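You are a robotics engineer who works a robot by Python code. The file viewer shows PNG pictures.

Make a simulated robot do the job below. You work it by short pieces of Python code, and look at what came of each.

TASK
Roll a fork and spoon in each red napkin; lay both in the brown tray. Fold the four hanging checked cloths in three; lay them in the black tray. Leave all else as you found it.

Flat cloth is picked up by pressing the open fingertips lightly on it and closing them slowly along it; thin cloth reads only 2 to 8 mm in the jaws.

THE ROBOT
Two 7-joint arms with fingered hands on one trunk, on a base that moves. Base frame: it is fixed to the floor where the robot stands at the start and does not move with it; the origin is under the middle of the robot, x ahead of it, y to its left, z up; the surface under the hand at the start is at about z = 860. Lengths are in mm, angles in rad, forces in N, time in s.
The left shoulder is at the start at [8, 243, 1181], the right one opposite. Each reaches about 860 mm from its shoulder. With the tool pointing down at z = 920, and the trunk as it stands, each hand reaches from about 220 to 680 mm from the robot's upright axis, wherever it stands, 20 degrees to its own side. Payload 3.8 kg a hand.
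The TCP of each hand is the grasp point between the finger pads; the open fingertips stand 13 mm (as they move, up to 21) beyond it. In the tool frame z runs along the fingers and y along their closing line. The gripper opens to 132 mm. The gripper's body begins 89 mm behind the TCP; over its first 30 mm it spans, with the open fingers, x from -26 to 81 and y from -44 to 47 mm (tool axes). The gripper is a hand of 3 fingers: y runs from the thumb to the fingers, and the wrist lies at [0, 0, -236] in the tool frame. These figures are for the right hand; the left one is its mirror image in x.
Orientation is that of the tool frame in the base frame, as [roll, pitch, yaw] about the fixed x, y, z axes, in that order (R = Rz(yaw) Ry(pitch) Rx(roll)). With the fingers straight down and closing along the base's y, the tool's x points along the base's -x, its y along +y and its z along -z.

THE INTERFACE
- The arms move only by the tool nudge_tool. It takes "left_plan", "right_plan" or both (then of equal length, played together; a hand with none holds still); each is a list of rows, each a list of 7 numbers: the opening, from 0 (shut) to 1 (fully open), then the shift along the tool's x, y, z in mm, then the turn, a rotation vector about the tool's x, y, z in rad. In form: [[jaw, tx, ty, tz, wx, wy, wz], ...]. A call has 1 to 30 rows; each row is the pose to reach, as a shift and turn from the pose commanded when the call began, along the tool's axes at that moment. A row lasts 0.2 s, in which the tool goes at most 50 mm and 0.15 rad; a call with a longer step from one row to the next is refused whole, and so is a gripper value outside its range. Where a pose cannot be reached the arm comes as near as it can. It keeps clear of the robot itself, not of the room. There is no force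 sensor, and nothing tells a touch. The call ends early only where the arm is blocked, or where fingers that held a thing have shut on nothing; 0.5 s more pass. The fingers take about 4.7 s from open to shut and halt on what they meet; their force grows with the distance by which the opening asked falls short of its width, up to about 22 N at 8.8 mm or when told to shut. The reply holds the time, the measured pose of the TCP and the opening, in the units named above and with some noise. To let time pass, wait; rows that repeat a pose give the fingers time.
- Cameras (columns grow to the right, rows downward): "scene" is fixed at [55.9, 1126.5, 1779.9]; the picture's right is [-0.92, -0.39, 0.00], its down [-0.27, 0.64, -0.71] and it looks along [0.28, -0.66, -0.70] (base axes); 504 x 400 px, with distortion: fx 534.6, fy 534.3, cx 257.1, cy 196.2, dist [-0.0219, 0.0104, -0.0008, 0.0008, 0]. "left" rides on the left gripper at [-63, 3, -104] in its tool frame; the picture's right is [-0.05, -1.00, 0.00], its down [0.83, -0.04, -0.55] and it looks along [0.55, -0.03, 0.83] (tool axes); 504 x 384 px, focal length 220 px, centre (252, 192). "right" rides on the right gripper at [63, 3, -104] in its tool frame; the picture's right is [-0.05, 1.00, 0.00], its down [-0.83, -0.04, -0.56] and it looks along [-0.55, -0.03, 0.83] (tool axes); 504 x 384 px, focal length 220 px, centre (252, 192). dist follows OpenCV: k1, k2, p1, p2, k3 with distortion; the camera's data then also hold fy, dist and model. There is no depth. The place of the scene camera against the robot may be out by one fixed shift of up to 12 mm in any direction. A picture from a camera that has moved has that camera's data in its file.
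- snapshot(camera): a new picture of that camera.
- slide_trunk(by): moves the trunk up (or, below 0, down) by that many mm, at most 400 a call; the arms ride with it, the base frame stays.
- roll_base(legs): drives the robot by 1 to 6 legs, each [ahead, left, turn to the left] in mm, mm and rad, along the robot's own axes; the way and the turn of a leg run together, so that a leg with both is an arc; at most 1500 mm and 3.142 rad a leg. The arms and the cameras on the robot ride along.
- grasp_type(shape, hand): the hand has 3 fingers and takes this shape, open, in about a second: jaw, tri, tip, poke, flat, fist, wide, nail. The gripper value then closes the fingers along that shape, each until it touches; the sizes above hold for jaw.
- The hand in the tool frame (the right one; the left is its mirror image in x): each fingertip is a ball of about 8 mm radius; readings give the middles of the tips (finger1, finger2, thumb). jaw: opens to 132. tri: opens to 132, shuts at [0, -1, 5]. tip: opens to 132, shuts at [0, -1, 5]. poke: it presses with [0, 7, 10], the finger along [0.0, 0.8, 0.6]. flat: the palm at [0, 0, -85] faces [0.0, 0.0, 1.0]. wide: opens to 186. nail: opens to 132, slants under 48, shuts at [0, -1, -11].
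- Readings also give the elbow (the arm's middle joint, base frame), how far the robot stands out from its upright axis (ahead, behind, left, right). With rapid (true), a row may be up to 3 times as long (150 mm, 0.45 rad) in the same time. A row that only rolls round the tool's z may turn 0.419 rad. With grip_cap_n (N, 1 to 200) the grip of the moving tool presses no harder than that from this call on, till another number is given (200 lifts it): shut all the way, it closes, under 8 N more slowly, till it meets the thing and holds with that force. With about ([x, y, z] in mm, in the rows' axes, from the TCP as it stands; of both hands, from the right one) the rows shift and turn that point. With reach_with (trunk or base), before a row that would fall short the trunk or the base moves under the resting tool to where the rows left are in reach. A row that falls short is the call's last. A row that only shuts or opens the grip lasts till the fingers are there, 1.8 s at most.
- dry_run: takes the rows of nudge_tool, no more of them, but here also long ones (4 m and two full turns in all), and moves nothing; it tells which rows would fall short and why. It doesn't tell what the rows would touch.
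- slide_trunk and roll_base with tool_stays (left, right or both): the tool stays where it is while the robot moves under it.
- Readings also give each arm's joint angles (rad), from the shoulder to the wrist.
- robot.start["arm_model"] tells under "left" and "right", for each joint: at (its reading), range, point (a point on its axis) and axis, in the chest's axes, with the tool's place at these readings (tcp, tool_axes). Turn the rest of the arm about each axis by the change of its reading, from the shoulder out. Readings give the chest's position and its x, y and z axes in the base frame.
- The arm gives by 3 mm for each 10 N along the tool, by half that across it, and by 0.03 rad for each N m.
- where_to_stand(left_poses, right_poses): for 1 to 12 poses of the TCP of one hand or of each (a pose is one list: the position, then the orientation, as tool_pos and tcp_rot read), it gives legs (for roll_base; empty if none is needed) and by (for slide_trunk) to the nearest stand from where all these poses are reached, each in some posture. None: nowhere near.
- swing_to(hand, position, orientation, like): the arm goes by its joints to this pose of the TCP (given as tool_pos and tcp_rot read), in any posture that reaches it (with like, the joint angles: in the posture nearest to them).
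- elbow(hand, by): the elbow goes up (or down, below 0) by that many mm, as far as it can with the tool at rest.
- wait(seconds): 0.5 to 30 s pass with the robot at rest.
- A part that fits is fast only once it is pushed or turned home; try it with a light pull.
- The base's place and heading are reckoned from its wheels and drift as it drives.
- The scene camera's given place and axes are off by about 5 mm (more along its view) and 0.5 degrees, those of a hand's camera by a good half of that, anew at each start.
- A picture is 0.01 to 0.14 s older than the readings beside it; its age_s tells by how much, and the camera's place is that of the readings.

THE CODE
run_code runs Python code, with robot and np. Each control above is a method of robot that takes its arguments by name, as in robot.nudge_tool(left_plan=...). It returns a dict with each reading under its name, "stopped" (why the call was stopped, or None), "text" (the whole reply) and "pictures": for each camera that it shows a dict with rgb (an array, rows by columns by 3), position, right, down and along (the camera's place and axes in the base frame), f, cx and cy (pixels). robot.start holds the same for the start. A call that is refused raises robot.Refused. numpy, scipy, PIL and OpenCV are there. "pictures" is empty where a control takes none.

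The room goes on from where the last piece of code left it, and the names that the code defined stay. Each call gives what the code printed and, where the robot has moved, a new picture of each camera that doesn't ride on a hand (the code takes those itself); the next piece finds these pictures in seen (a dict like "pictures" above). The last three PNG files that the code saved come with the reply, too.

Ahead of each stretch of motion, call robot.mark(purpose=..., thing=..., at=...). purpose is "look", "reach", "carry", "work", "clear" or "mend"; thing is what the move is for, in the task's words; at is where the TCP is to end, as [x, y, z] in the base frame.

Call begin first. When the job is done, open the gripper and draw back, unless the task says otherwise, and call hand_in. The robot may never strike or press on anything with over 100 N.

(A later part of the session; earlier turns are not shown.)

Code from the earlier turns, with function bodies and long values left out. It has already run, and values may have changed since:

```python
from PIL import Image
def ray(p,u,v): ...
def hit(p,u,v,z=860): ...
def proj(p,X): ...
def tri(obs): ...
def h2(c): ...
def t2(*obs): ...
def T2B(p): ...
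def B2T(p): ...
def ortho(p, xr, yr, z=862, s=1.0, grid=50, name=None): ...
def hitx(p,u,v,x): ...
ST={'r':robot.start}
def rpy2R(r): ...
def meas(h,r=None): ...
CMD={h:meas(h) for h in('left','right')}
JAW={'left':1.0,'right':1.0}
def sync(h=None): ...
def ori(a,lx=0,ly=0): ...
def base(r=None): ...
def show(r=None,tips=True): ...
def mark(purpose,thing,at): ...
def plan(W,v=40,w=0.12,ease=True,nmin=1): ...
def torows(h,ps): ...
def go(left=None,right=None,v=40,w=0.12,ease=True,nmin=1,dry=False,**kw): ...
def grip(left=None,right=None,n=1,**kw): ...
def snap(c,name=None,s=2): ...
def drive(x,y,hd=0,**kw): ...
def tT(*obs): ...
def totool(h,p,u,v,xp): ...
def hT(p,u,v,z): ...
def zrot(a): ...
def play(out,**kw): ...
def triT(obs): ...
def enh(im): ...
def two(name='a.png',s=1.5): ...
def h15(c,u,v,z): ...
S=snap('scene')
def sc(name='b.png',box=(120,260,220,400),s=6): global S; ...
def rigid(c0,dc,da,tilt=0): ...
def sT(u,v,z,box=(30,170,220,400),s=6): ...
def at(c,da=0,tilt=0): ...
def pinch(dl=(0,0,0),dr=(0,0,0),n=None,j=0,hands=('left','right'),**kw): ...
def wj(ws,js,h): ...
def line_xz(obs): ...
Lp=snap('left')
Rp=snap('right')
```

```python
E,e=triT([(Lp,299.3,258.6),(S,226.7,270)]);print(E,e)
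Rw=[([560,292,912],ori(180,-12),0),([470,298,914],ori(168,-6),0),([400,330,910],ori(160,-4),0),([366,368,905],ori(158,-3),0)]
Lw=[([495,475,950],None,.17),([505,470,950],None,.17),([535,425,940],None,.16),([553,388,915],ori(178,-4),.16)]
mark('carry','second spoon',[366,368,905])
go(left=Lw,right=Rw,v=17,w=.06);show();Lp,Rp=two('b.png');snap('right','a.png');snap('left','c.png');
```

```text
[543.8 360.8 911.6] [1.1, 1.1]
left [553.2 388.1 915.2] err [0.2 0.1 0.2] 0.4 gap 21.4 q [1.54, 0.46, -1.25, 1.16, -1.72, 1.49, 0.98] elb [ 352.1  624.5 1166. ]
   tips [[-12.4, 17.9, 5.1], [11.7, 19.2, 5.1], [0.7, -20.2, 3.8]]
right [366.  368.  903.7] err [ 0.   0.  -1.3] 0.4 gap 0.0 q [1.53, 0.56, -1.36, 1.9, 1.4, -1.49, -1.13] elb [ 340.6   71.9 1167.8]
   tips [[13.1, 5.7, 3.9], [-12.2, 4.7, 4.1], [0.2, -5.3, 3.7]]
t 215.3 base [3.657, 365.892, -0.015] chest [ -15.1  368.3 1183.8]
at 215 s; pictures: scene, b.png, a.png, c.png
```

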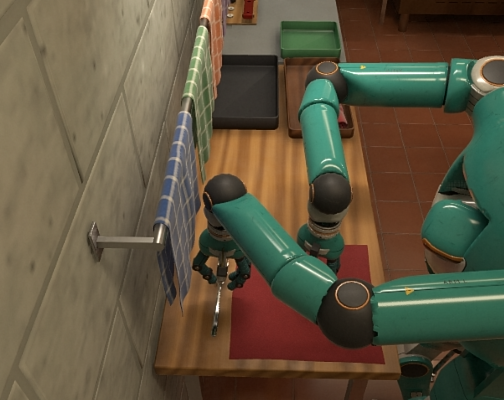

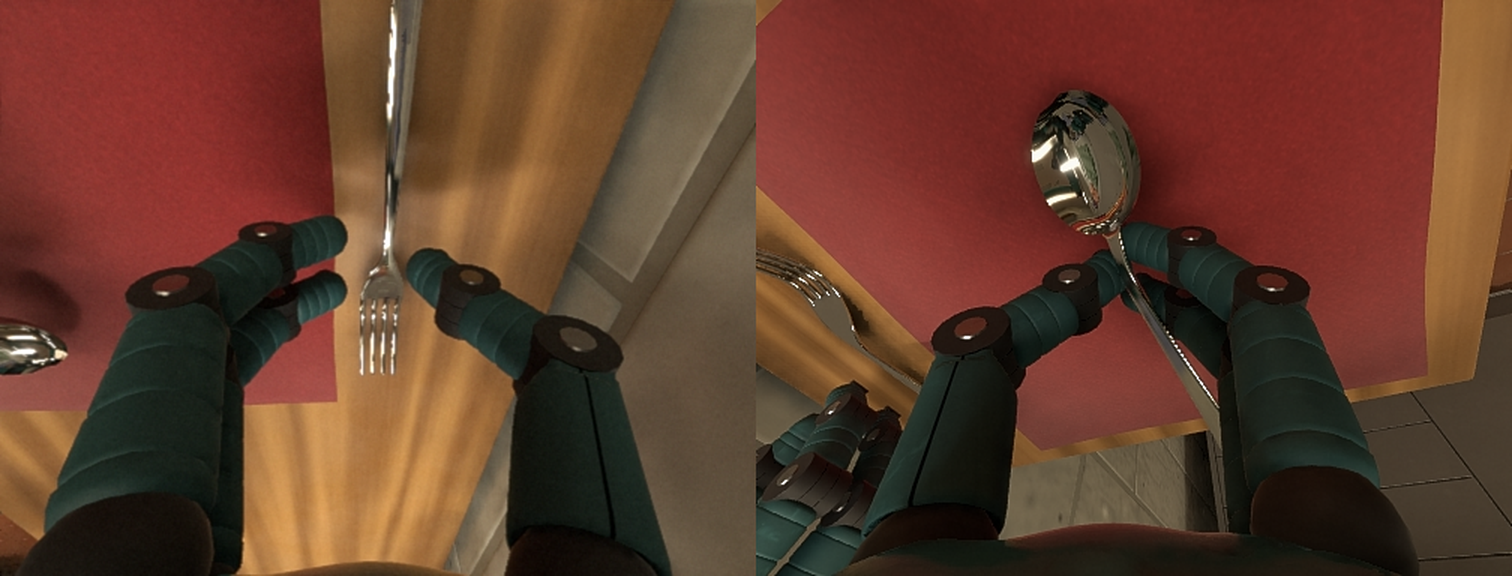

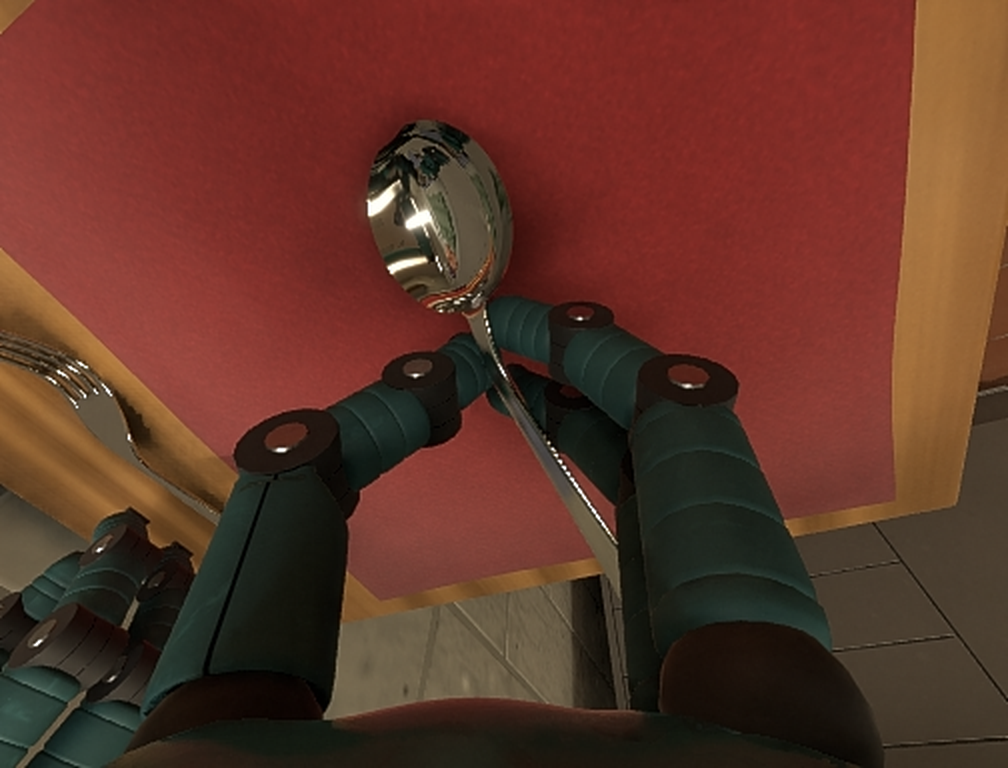

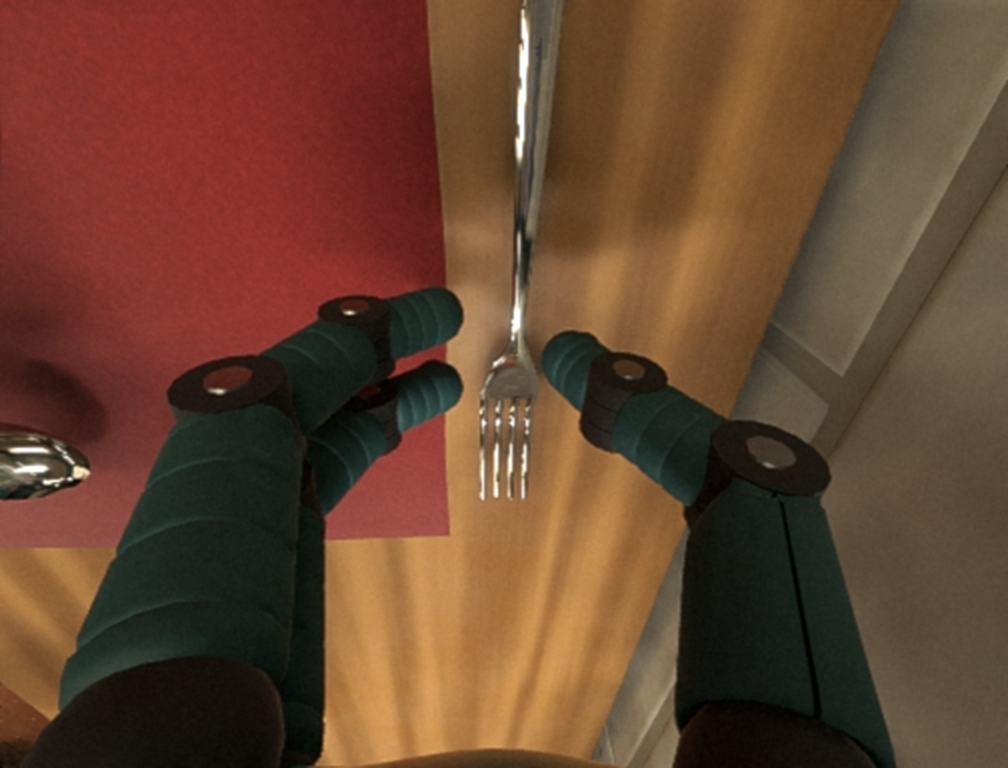

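```python
print([hT(Rp,*uv,z) for uv,z in [((422,120),895),((478,312),903),((530,430),908),((612,555),910)]])
print('fork',[hT(Lp,*uv,z) for uv,z in [((540,0),864),((524,230),869),((516,335),871),((504,497),879)]])
print('napkin',hT(Rp,893,499,861),hT(Rp,915,0,861),hT(Rp,385,601,861),hT(Rp,0,35,861),hT(Lp,449,535,860))
```

```text
[array([360.5, 308.5, 895. ]), array([367.6, 351.6, 903. ]), array([369.2, 389.6, 908. ]), array([364.4, 453.3, 910. ])]
fork [array([565.1, 470.5, 864. ]), array([562.9, 411.9, 869. ]), array([561.3, 374. , 871. ]), array([557.7, 295. , 879. ])]
napkin [247.3 528.4 861. ] [245.9 336.5 861. ] [525.2 522.2 861. ] [463.4 241.6 861. ] [529.7 245.2 860. ]
at 215 s; pictures: none, as the robot has not moved
```

```python
sync()
go(left=[([561,386,890],ori(178,-3),.15),([561.5,386,873],None,.15)],right=[([366,365,888],ori(158,0),0),([366,365,877],None,0)],v=[9,6])
mark('clear','second spoon',[366,365,878])
grip(right=.25);show();Lp,Rp=two('b.png');
```

```text
left [561.7 385.8 873.4] err [ 0.2 -0.2  0.4] 0.2 gap 20.0 q [1.5, 0.39, -1.28, 1.02, -1.74, 1.43, 0.9] elb [ 349.2  606.3 1145. ]
   tips [[-12.4, 17.9, 5.1], [11.4, 17.3, 5.2], [0.5, -19.1, 4.7]]
right [365.9 365.2 878.3] err [-0.1  0.2  1.3] 0.3 gap 32.6 q [1.48, 0.55, -1.37, 1.84, 1.41, -1.46, -1.19] elb [ 338.6   69.1 1151.1]
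   tips [[12.4, 24.1, 5.1], [-12.1, 24.2, 5.2], [0.3, -24.8, 4.2]]
t 218.9 base [3.657, 365.892, -0.015] chest [ -15.1  368.3 1183.8]
at 219 s; pictures: scene, b.png
```

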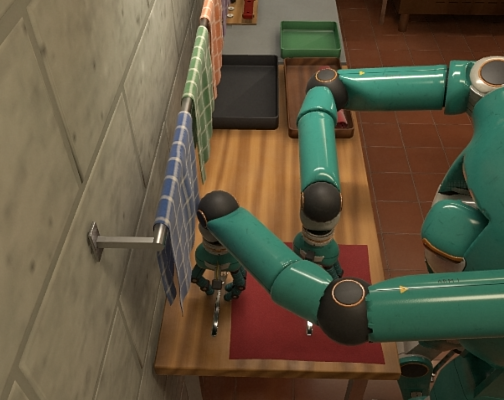

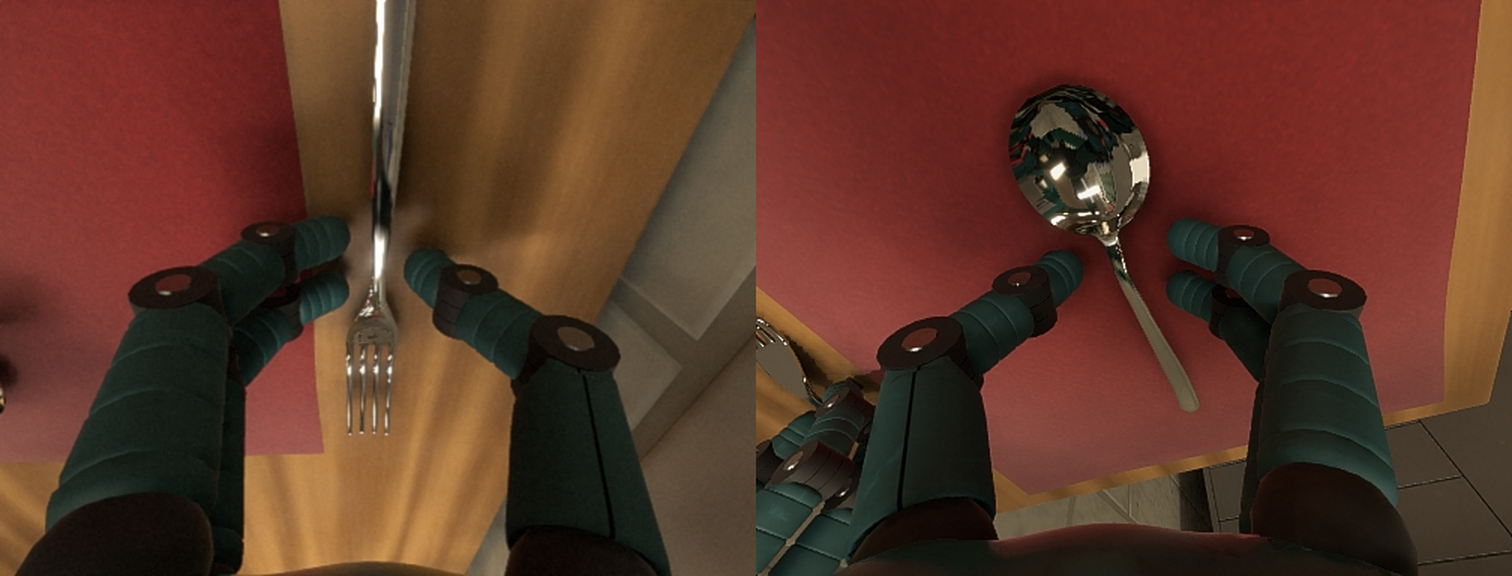

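```python
print('spoon',[h15('right',*uv,z) for uv,z in [((1062,85),873),((1080,160),873),((1110,238),874),((1130,290),878),((1190,410),865)]])
mark('reach','second fork',[561,386,871])
go(left=[([561.5,386,871.5],None,.13),([561.5,386,871],None,.1)],right=[([366,365,910],None,.25),([330,300,930],ori(170),.33)],v=[12,22]);show()
grip(left=0,grip_cap_n=8);show()
mark('carry','second fork',[555,386,900])
go(left=[([559,386,895],None,0)],right=[([285,275,925],ori(180),.38)],v=12);show();Lp,Rp=two('b.png');
```

```text
spoon [array([361.3, 303.8, 873. ]), array([366.9, 323.5, 873. ]), array([370.4, 351.1, 874. ]), array([372.4, 372.1, 878. ]), array([380.7, 468.9, 865. ])]
left [561.7 386.1 871. ] err [ 0.2  0.1 -0. ] 0.2 gap 14.2 q [1.49, 0.39, -1.28, 1.02, -1.74, 1.43, 0.9] elb [ 349.4  606.4 1142.9]
   tips [[-12.5, 15.4, 5.2], [12.3, 16.0, 4.2], [-0.6, -16.6, 3.4]]
right [330.3 299.3 931.2] err [ 0.3 -0.7  1.2] 0.3 gap 43.0 q [1.49, 0.79, -1.29, 2.13, 1.51, -1.52, -1.33] elb [ 320.2    0.2 1184. ]
   tips [[11.7, 30.2, 5.0], [-11.8, 30.0, 5.3], [0.6, -30.6, 3.6]]
t 221.1 base [3.657, 365.892, -0.015] chest [ -14.9  368.4 1183.8]
left [561.7 385.8 871.3] err [ 0.2 -0.2  0.3] 0.2 gap 3.1 q [1.5, 0.39, -1.28, 1.02, -1.74, 1.43, 0.9] elb [ 349.4  606.4 1142.9]
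   tips [[-12.4, 9.1, 4.5], [13.0, 8.6, 4.7], [0.3, -10.6, 3.8]]
right [330.1 299.3 931.3] err [ 0.1 -0.7  1.3] 0.4 gap 43.0 q [1.49, 0.79, -1.29, 2.14, 1.5, -1.52, -1.33] elb [ 319.8   -0.6 1183.9]
   tips [[11.7, 30.2, 5.0], [-11.8, 30.0, 5.3], [0.6, -30.6, 3.6]]
t 222.3 base [3.657, 365.892, -0.015] chest [ -15.1  368.2 1183.8]
left [558.9 385.7 895. ] err [-0.1 -0.3  0. ] 0.2 gap 2.3 q [1.52, 0.42, -1.26, 1.07, -1.72, 1.47, 0.92] elb [ 351.4  612.  1156. ]
   tips [[-12.5, 4.2, 3.1], [11.7, 5.0, 2.9], [0.7, -5.0, 2.0]]
right [285.1 274.6 926.3] err [ 0.1 -0.4  1.3] 0.6 gap 49.0 q [1.45, 0.87, -1.3, 2.33, 1.47, -1.51, -1.39] elb [ 307.3  -24.7 1182.1]
   tips [[11.8, 32.5, 5.7], [-12.2, 31.2, 4.9], [-0.8, -33.4, 3.2]]
t 224.0 base [3.657, 365.892, -0.015] chest [ -15.   368.2 1183.8]
at 224 s; pictures: scene, b.png
```

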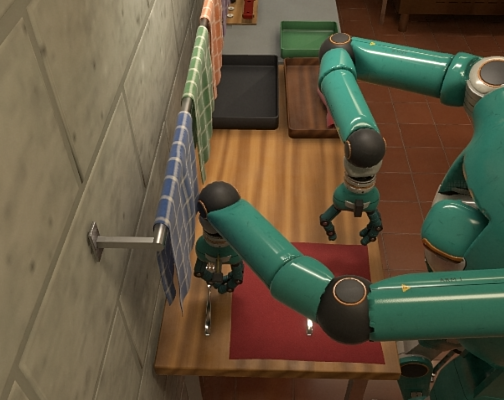

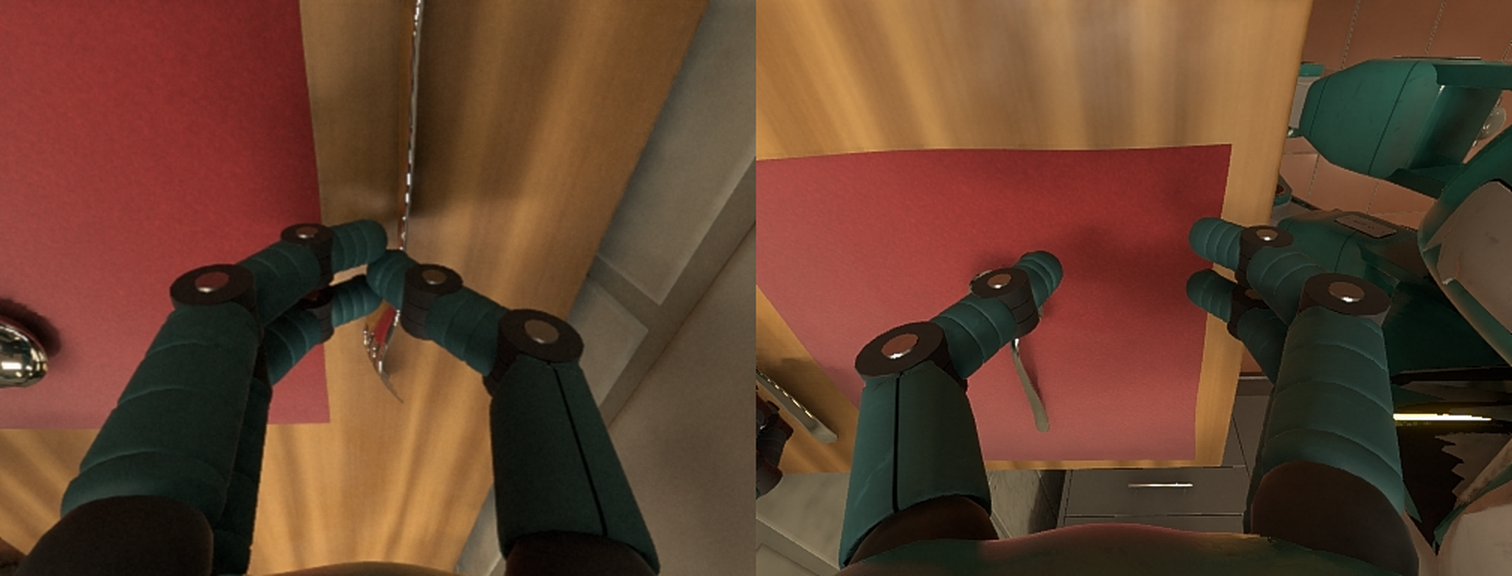

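```python
Lp=snap('left','a.png');sc('b.png',(230,360,170,270),8);Rp=snap('right','c.png')
```

```text
at 224 s; pictures: a.png, b.png, c.png
```

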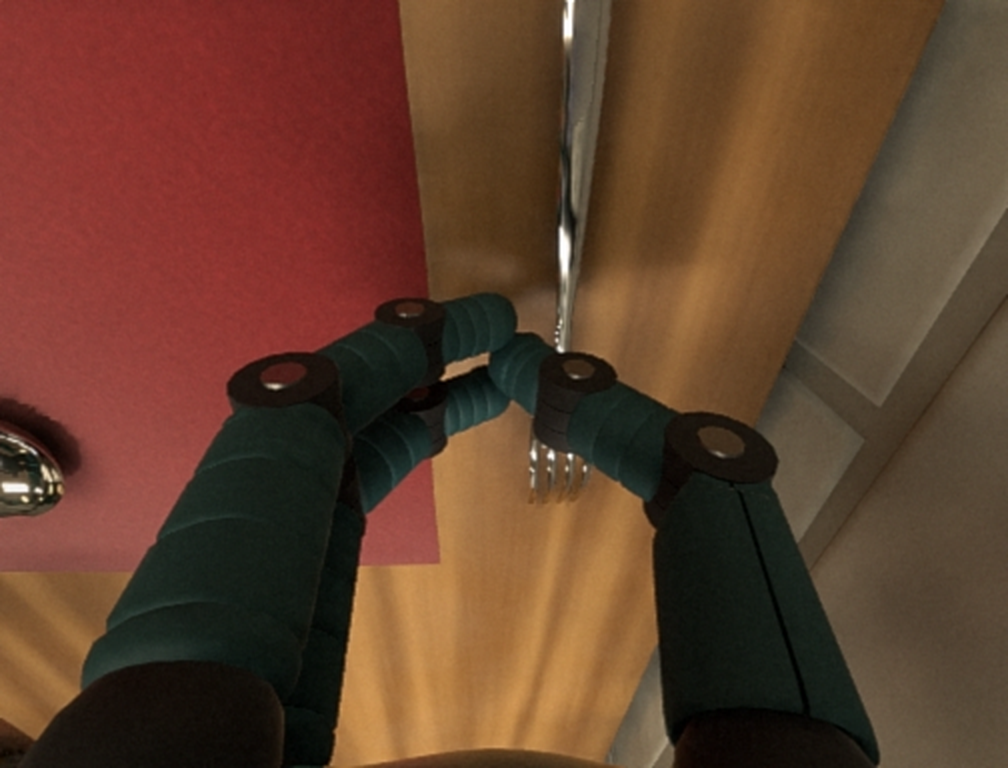

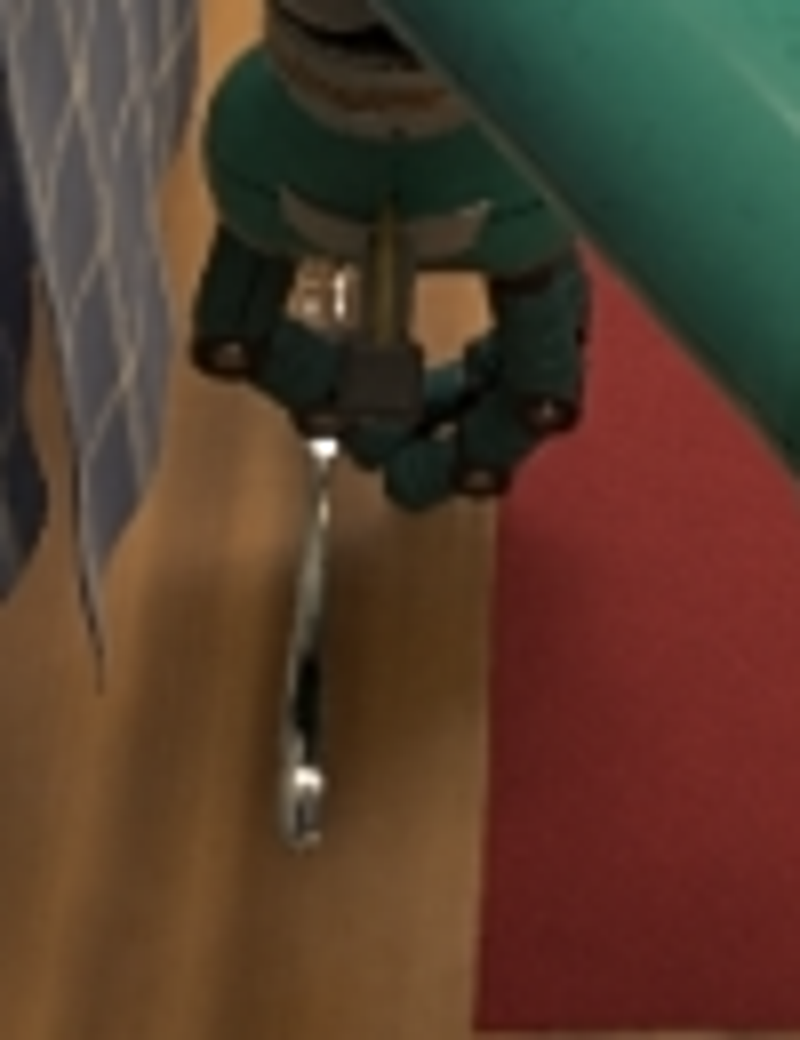

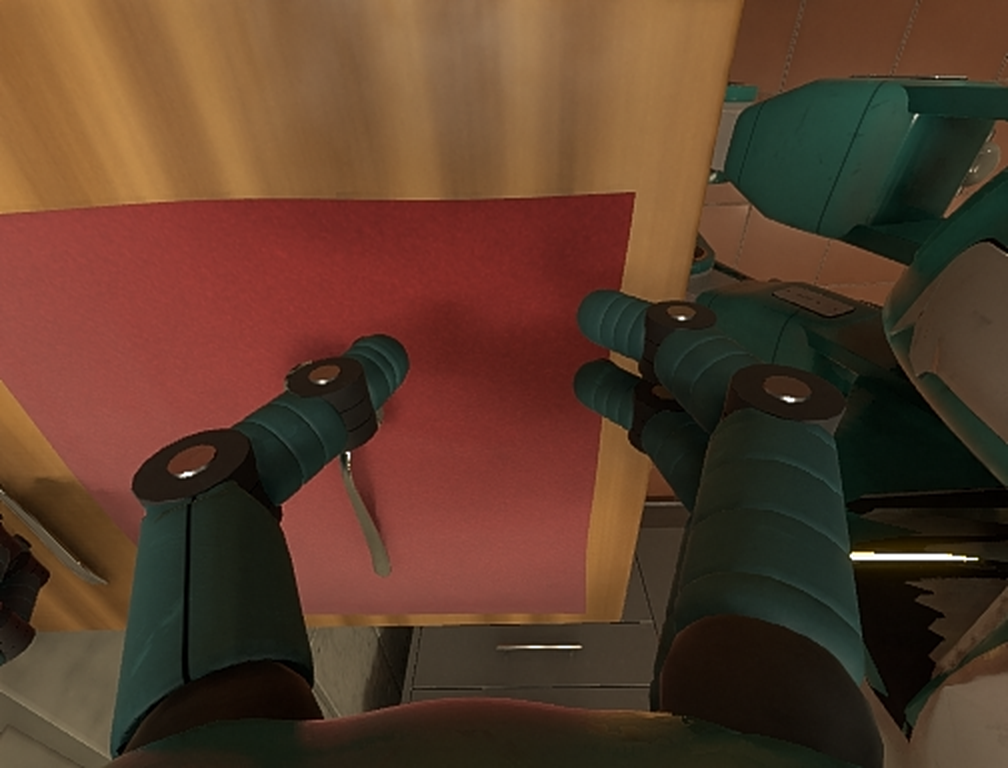

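```python
print('end',triT([(Rp,h2(105),h2(583)),(S,170+302/8-.5,230+850/8-.5)]))
print('ref spoon end',triT([(Rp,h2(385),h2(576)),(S,309.5,333.5)]))
print('ref napkin corner',triT([(Rp,h2(585),h2(612)),(S,384,363)]))
print([hT(Lp,*uv,z) for uv,z in [((585,0),868),((572,200),864),((563,340),862),((552,500),859)]])
print([hT(Lp,*uv,z) for uv,z in [((585,0),863),((572,200),867),((563,340),870),((552,500),877)]])
Image.fromarray(Lp['rgb'][190:270,245:325]).resize((800,800),Image.BICUBIC).save('a.png')
Image.fromarray(Rp['rgb'][225:310,0:85]).resize((850,850),Image.BICUBIC).save('b.png')
```

```text
end (array([575.3, 478.8, 855.6]), [0.1, 0.1])
ref spoon end (array([376.5, 472. , 862. ]), [0.4, 0.4])
ref napkin corner (array([241.6, 529.9, 859.2]), [2.3, 2.3])
[array([577.7, 465.3, 868. ]), array([579.9, 422. , 864. ]), array([581.8, 375.3, 862. ]), array([584.8, 289.6, 859. ])]
[array([578.7, 466. , 863. ]), array([579.2, 422.6, 867. ]), array([580. , 379.6, 870. ]), array([580.6, 310.2, 877. ])]
at 224 s; pictures: a.png, b.png
```

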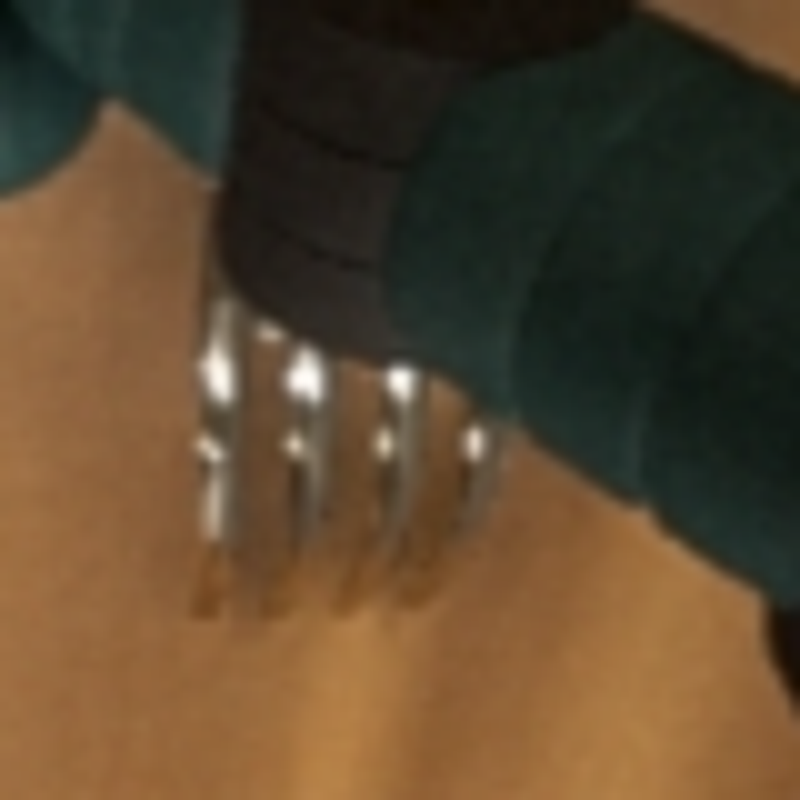

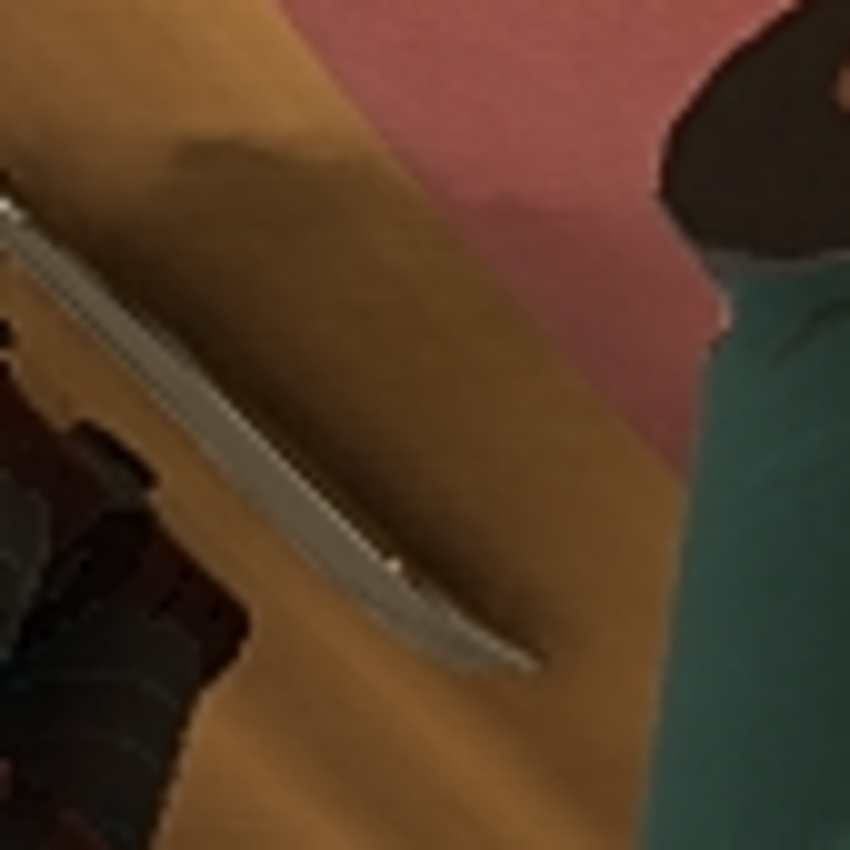

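```python
mark('mend','second fork',[580,380,890])
r=robot.grasp_type(shape='nail',hand='left');ST['r']=r;JAW['left']=1.0;print(r['text'][:330])
go(left=[([570,383,897],ori(180,-2),.14),([580.5,380,890],ori(181,0),.14)],v=1.2,ease=False);show();Lp=snap('left','a.png')
```

```text
clock: 225.2
left_tool_pos: [379.6, 563.1, 894.9]
left_tcp_rot: [-3.088, 0.0, -1.234]
left_finger_gap: 131.6
left_shape: nail
left_fingertips: [[-12.2, 68.9, 6.5], [11.9, 70.3, 7.0], [0.2, -71.1, 6.1]]
left_joint angles: [1.524, 0.417, -1.265, 1.065, -1.721, 1.466, 0.923]
left_elbow: [103.9, 698.0, 1156.0]
right_tool_pos: [165.4
left [580.  380.4 890.2] err [-0.5  0.4  0.2] 0.5 gap 18.2 q [1.56, 0.28, -1.25, 0.74, -1.67, 1.49, 0.78] elb [ 348.5  565.9 1155. ]
   tips [[-12.1, 16.7, -11.4], [11.9, 16.6, -11.0], [0.3, -19.2, -11.7]]
right [285.3 274.6 926.2] err [ 0.3 -0.4  1.2] 0.7 gap 49.0 q [1.45, 0.87, -1.3, 2.33, 1.47, -1.51, -1.39] elb [ 307.3  -24.7 1182.1]
   tips [[11.8, 32.5, 5.7], [-12.2, 31.2, 4.9], [-0.8, -33.4, 3.2]]
t 230.0 base [3.657, 365.892, -0.015] chest [ -15.1  368.3 1183.8]
at 230 s; pictures: scene, a.png
```

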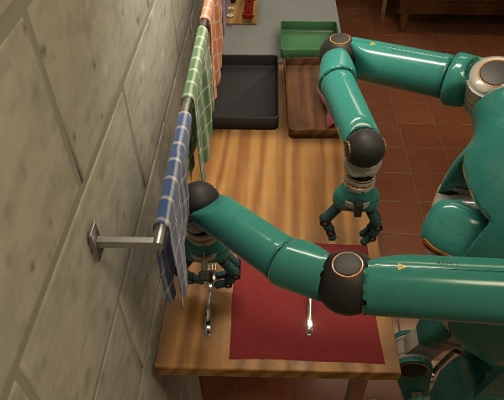

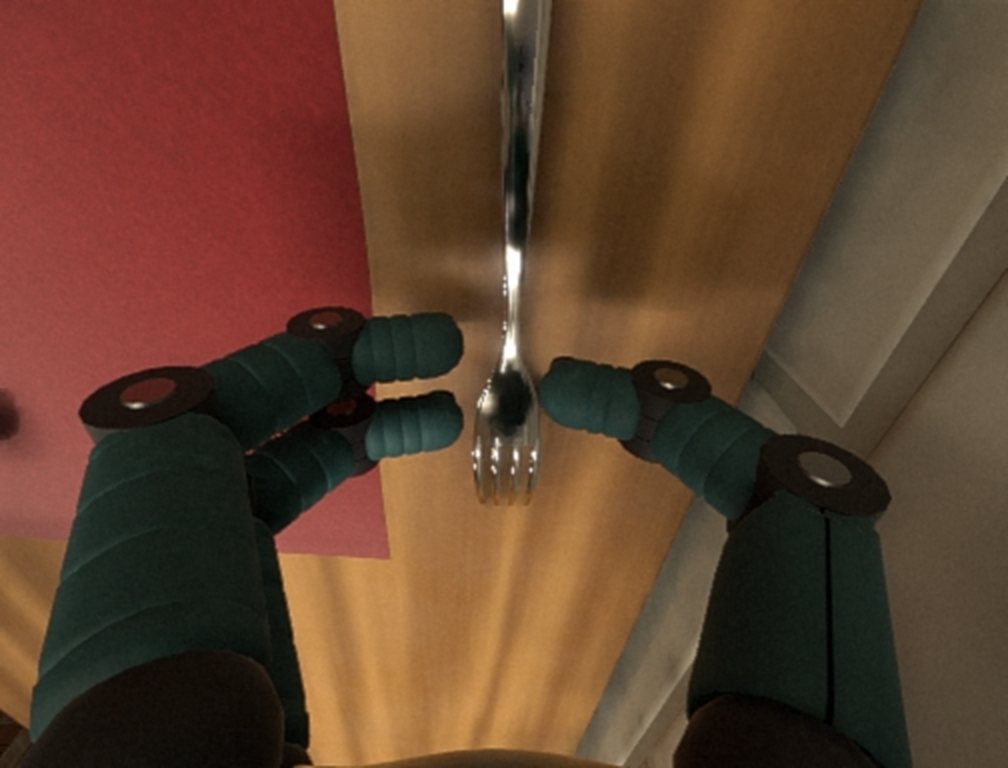

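```python
print([hT(Lp,*uv,z) for uv,z in [((525,0),862),((517,200),861),((513,300),860),((511,360),864)]])
x=hT(Lp,513,300,860)[0]
go(left=[([x+.7,380,866],None,.14),([x+.7,380,858],None,.14)],v=[10,4]);show()
for z in (855.5,853.5):
    if meas('left')[0][2]-CMD['left'][0][2]<.9: go(left=[([x+.7,380,z],None,.14)],v=3);show()
Lp=snap('left','a.png')
```

```text
[array([579.9, 459.8, 862. ]), array([581.4, 417. , 861. ]), array([582.5, 386.4, 860. ]), array([583.2, 366.4, 864. ])]
left [582.8 379.9 858.3] err [-0.4 -0.1  0.3] 0.6 gap 18.2 q [1.53, 0.23, -1.27, 0.65, -1.69, 1.44, 0.74] elb [ 344.7  553.4 1138.8]
   tips [[-12.1, 16.7, -11.4], [11.9, 16.6, -11.0], [0.3, -19.2, -11.7]]
right [285.3 274.6 926.2] err [ 0.3 -0.4  1.2] 0.7 gap 49.0 q [1.45, 0.87, -1.3, 2.33, 1.47, -1.51, -1.39] elb [ 307.3  -24.7 1182.1]
   tips [[11.8, 32.5, 5.7], [-12.2, 31.2, 4.9], [-0.8, -33.4, 3.2]]
t 231.5 base [3.657, 365.892, -0.015] chest [ -15.1  368.3 1183.8]
left [582.8 379.2 854.8] err [-0.3 -0.8 -0.7] 0.6 gap 18.2 q [1.52, 0.22, -1.27, 0.64, -1.69, 1.43, 0.73] elb [ 343.7  550.6 1137.9]
   tips [[-12.1, 16.7, -11.4], [11.9, 16.6, -11.0], [0.3, -19.2, -11.7]]
right [285.3 274.5 926.2] err [ 0.3 -0.5  1.2] 0.7 gap 49.0 q [1.45, 0.87, -1.3, 2.33, 1.47, -1.51, -1.39] elb [ 307.3  -24.7 1182.1]
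   tips [[11.8, 32.5, 5.7], [-12.2, 31.2, 4.9], [-0.8, -33.4, 3.2]]
t 232.8 base [3.657, 365.892, -0.015] chest [ -15.   368.2 1183.8]
left [583.2 379.7 853.9] err [ 0.1 -0.3  0.4] 0.6 gap 18.2 q [1.52, 0.22, -1.27, 0.63, -1.69, 1.43, 0.73] elb [ 343.6  550.5 1137. ]
   tips [[-12.1, 16.7, -11.4], [11.9, 16.6, -11.0], [0.3, -17.9, -11.9]]
right [285.3 274.6 926.3] err [ 0.3 -0.4  1.3] 0.7 gap 49.0 q [1.45, 0.87, -1.3, 2.33, 1.47, -1.51, -1.39] elb [ 307.3  -24.7 1182.1]
   tips [[11.8, 32.5, 5.7], [-12.2, 31.2, 4.9], [-0.8, -33.4, 3.2]]
t 233.3 base [3.657, 365.892, -0.015] chest [ -15.2  368.2 1183.8]
at 233 s; pictures: scene, a.png
```

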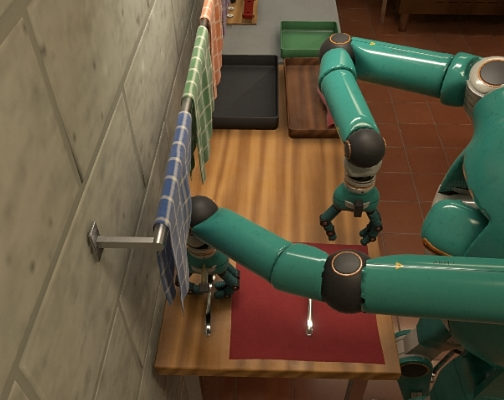

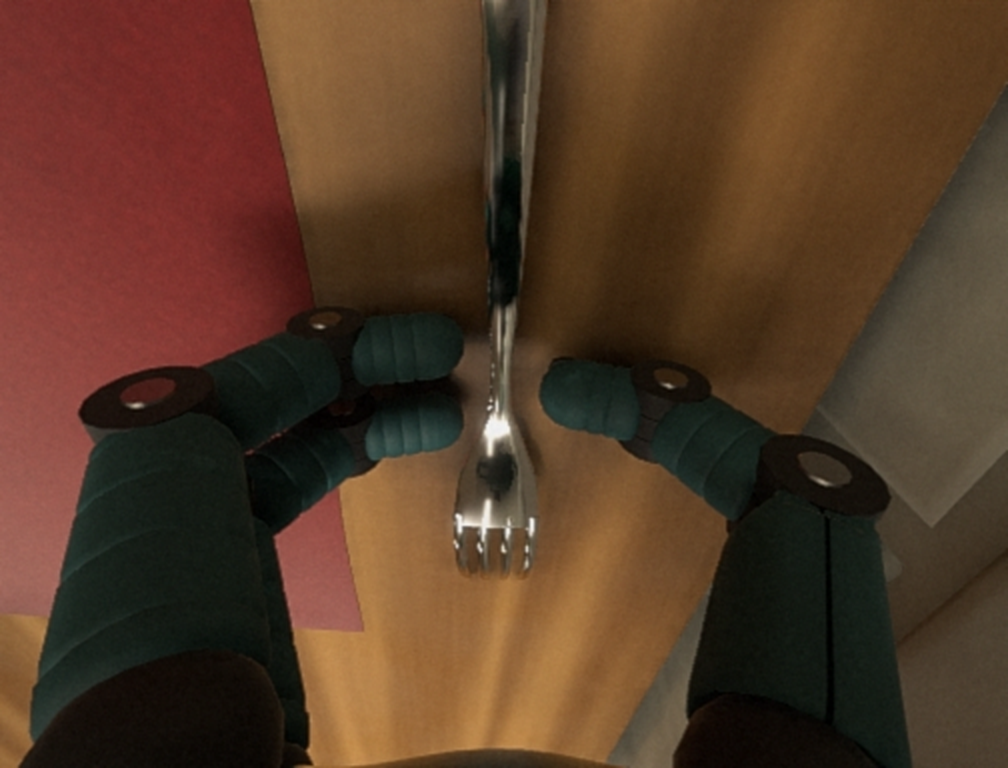

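```python
go(left=[([x+.7,381,852.7],None,.14)],v=3)
grip(left=0,grip_cap_n=5);show();snap('left','b.png')
mark('carry','second fork',[575,381,885])
go(left=[([x-2,381,882],None,0)],v=8);show();Lp=snap('left','a.png')
```

```text
left [583.  380.2 853.4] err [-0.2 -0.8  0.7] 0.2 gap 3.1 q [1.52, 0.22, -1.27, 0.64, -1.69, 1.43, 0.74] elb [ 343.7  551.3 1137. ]
   tips [[-12.0, 8.7, -10.6], [11.7, 7.6, -10.9], [0.5, -11.1, -12.7]]
right [285.1 274.6 926.2] err [ 0.1 -0.4  1.2] 0.5 gap 49.0 q [1.45, 0.87, -1.3, 2.33, 1.47, -1.51, -1.4] elb [ 307.3  -24.7 1182.1]
   tips [[11.8, 32.5, 5.7], [-12.2, 31.2, 4.9], [-0.8, -33.4, 3.2]]
t 235.5 base [3.657, 365.892, -0.015] chest [ -15.3  368.2 1183.8]
left [580.5 380.3 882.1] err [ 0.  -0.7  0.1] 0.3 gap 2.0 q [1.55, 0.27, -1.26, 0.73, -1.68, 1.47, 0.79] elb [ 348.1  564.9 1151.9]
   tips [[-12.0, 8.7, -10.6], [11.8, 6.5, -11.0], [-0.5, -11.0, -11.6]]
right [285.2 274.6 926.1] err [ 0.2 -0.4  1.1] 0.5 gap 49.0 q [1.45, 0.87, -1.3, 2.33, 1.47, -1.51, -1.4] elb [ 307.3  -24.7 1182.1]
   tips [[11.8, 32.5, 5.7], [-12.2, 31.2, 4.9], [-0.8, -33.4, 3.2]]
t 236.8 base [3.657, 365.892, -0.015] chest [ -15.   368.2 1183.8]
at 237 s; pictures: scene, b.png, a.png
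```

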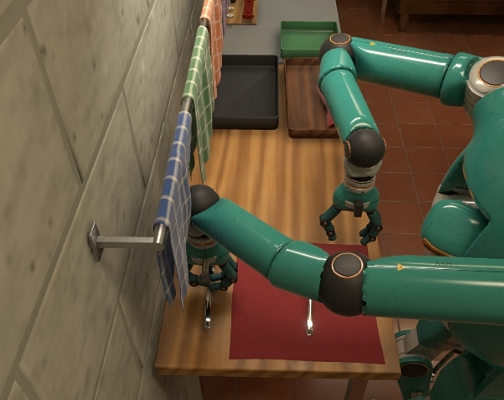

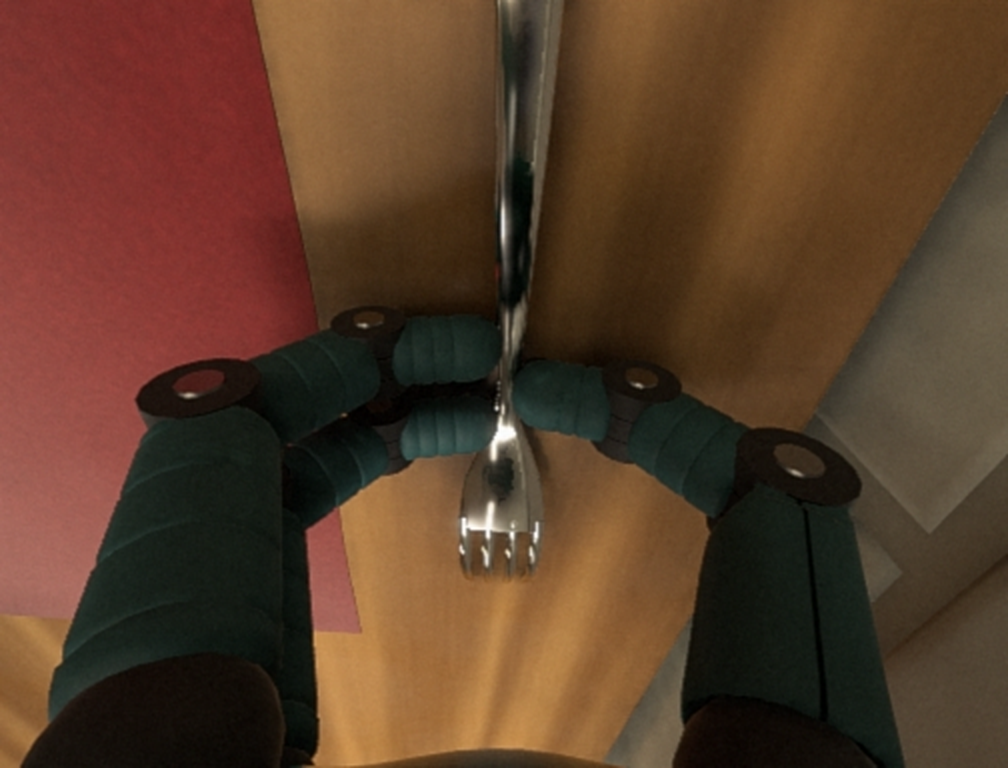

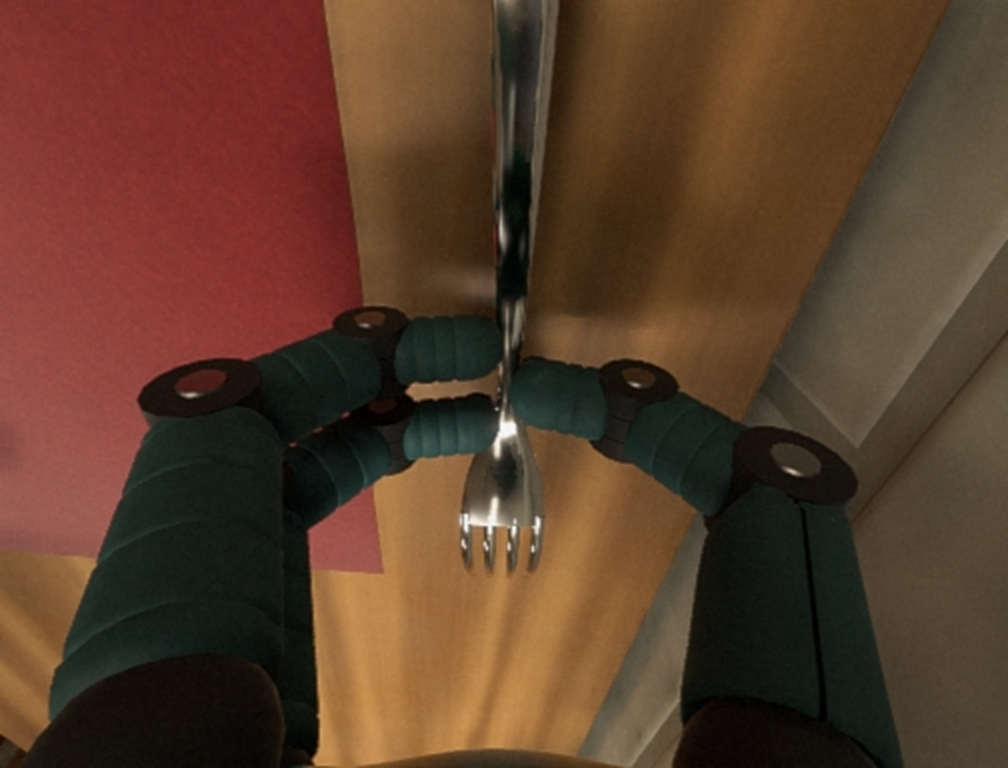

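```python
mark('carry','second fork',[368,398,871])
go(left=[([520,385,895],ori(180),0),([420,395,896],ori(179),0),([371,398,886],ori(178),0)],v=24);Lp=snap('left','b.png')
print([hT(Lp,*uv,z) for uv,z in [((503,575),885)]])
go(left=[([368,398,871],None,0)],v=6);show(tips=False)
mark('clear','second fork',[330,470,930])
grip(left=.12);go(left=[([368,398,895],None,.14),([330,460,935],ori(180),.3)],v=[12,25]);show();Lp,Rp=two('a.png')
```

```text
[array([372., 299., 885.])]
left [367.4 398.1 872.1] err [-0.6  0.1  1.1] 0.3 gap 1.8 q [1.38, 0.64, -1.31, 1.91, -1.78, 1.51, 1.52] elb [ 335.1  693.4 1133. ]
right [285.3 274.6 926. ] err [ 0.3 -0.4  1. ] 0.5 gap 49.0 q [1.45, 0.87, -1.3, 2.33, 1.47, -1.51, -1.4] elb [ 307.3  -24.7 1182.1]
t 241.0 base [3.657, 365.892, -0.015] chest [ -15.1  368.3 1183.8]
left [330.3 461.  936.1] err [0.3 1.  1.1] 0.6 gap 36.5 q [1.4, 0.88, -1.2, 2.2, -1.65, 1.58, 1.6] elb [ 314.1  759.8 1172. ]
   tips [[-12.6, 27.2, -9.2], [12.0, 27.7, -10.0], [0.3, -28.1, -11.9]]
right [285.1 274.6 925.9] err [ 0.1 -0.4  0.9] 0.5 gap 49.0 q [1.45, 0.87, -1.3, 2.33, 1.47, -1.51, -1.4] elb [ 307.3  -24.7 1182.1]
   tips [[11.8, 32.5, 5.7], [-12.2, 31.2, 4.9], [-0.8, -33.4, 3.2]]
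t 244.0 base [3.657, 365.892, -0.015] chest [ -15.1  368.3 1183.8]
at 244 s; pictures: scene, b.png, a.png
```

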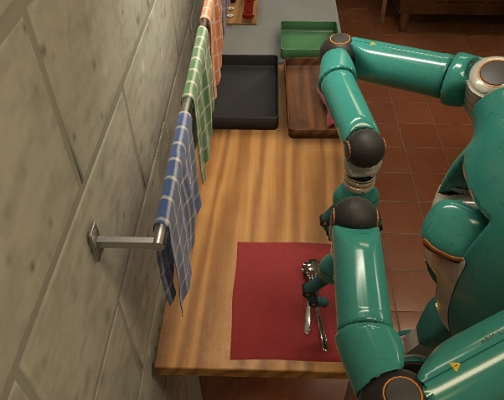

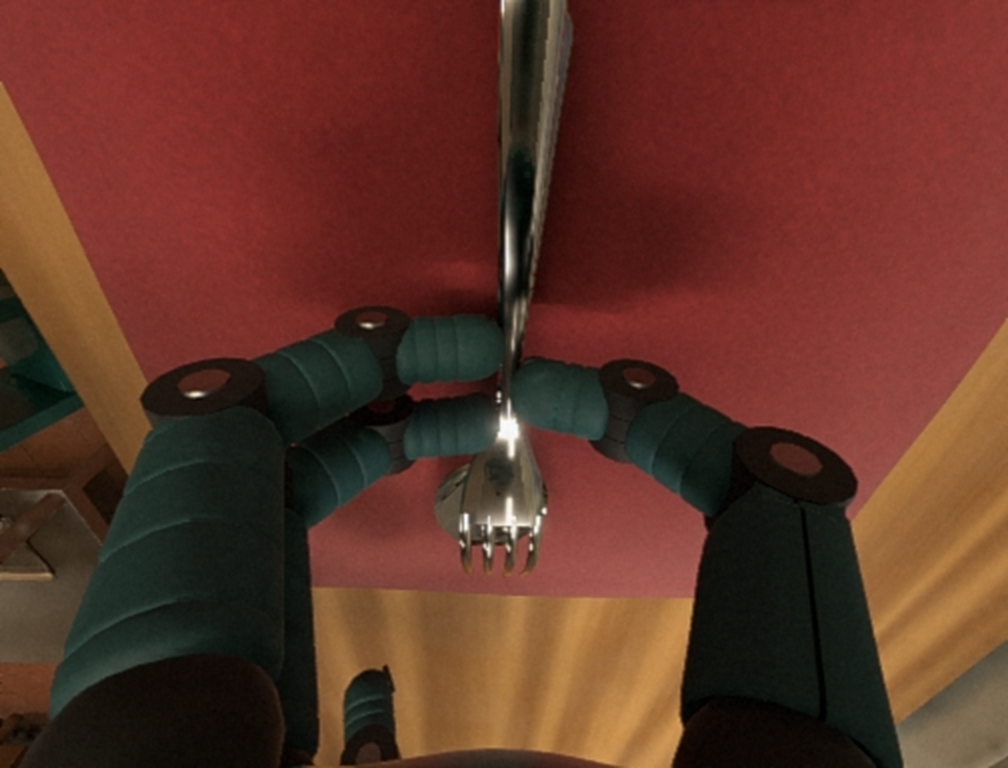

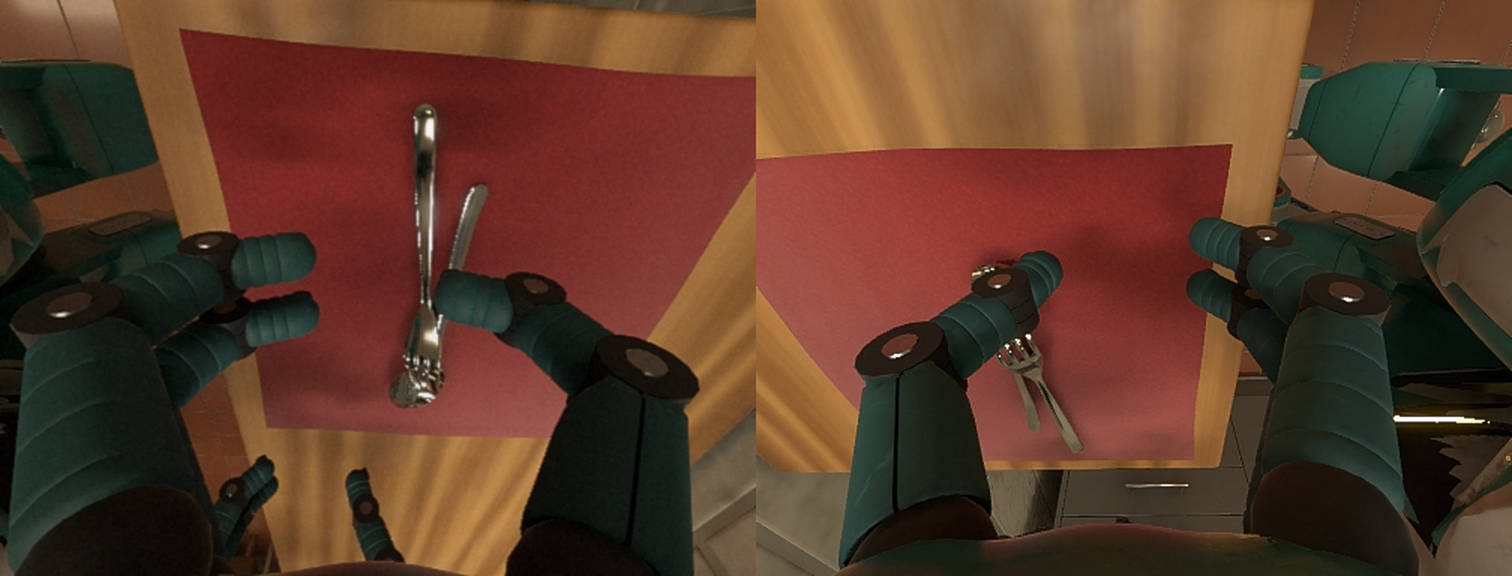

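```python
a=ortho(Lp,(200,440),(220,560),z=865,s=2.5,grid=20);b=ortho(Rp,(200,440),(220,560),z=865,s=2.5,grid=20)
Image.fromarray(np.vstack([a,b])).save('b.png')
print([h15('left',*p,858)[:2] for p in [(180,30),(215,160),(268,427)]],[h15('right',*p,861)[:2] for p in [(1231,145),(1220,250),(1194,458)]])
mark('reach','second red napkin',[268,480,872])
r=robot.grasp_type(shape='jaw',hand='left');ST['r']=r;JAW['left']=1.0;sync()
go(left=[([290,475,915],ori(180,.6),.38),([270,480,890],None,.38)],right=[([275,285,908],ori(180,.6),.38),([269,290,890],None,.38)],v=5,grip_cap_n=200);show();Lp,Rp=two('a.png')
```

```text
[array([241.2, 532.5]), array([244. , 478.7]), array([238.5, 243.7])] [array([239. , 246.1]), array([239. , 302.3]), array([242.9, 523.5])]
left [269.5 480.  889.9] err [-0.5 -0.  -0.1] 0.4 gap 50.2 q [1.28, 0.91, -1.28, 2.4, -1.81, 1.55, 1.76] elb [ 298.5  777.8 1138.1]
   tips [[-11.7, 32.6, 5.0], [12.3, 32.6, 5.1], [0.8, -34.3, 3.8]]
right [269.  289.7 889.9] err [-0.  -0.3 -0.1] 0.2 gap 49.0 q [1.42, 0.78, -1.39, 2.32, 1.36, -1.49, -1.32] elb [ 316.6   -3.8 1158.1]
   tips [[11.8, 32.5, 5.7], [-12.2, 31.2, 4.9], [-0.8, -33.4, 3.2]]
t 248.9 base [3.657, 365.892, -0.015] chest [ -15.   368.2 1183.7]
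at 249 s; pictures: scene, b.png, a.png
```

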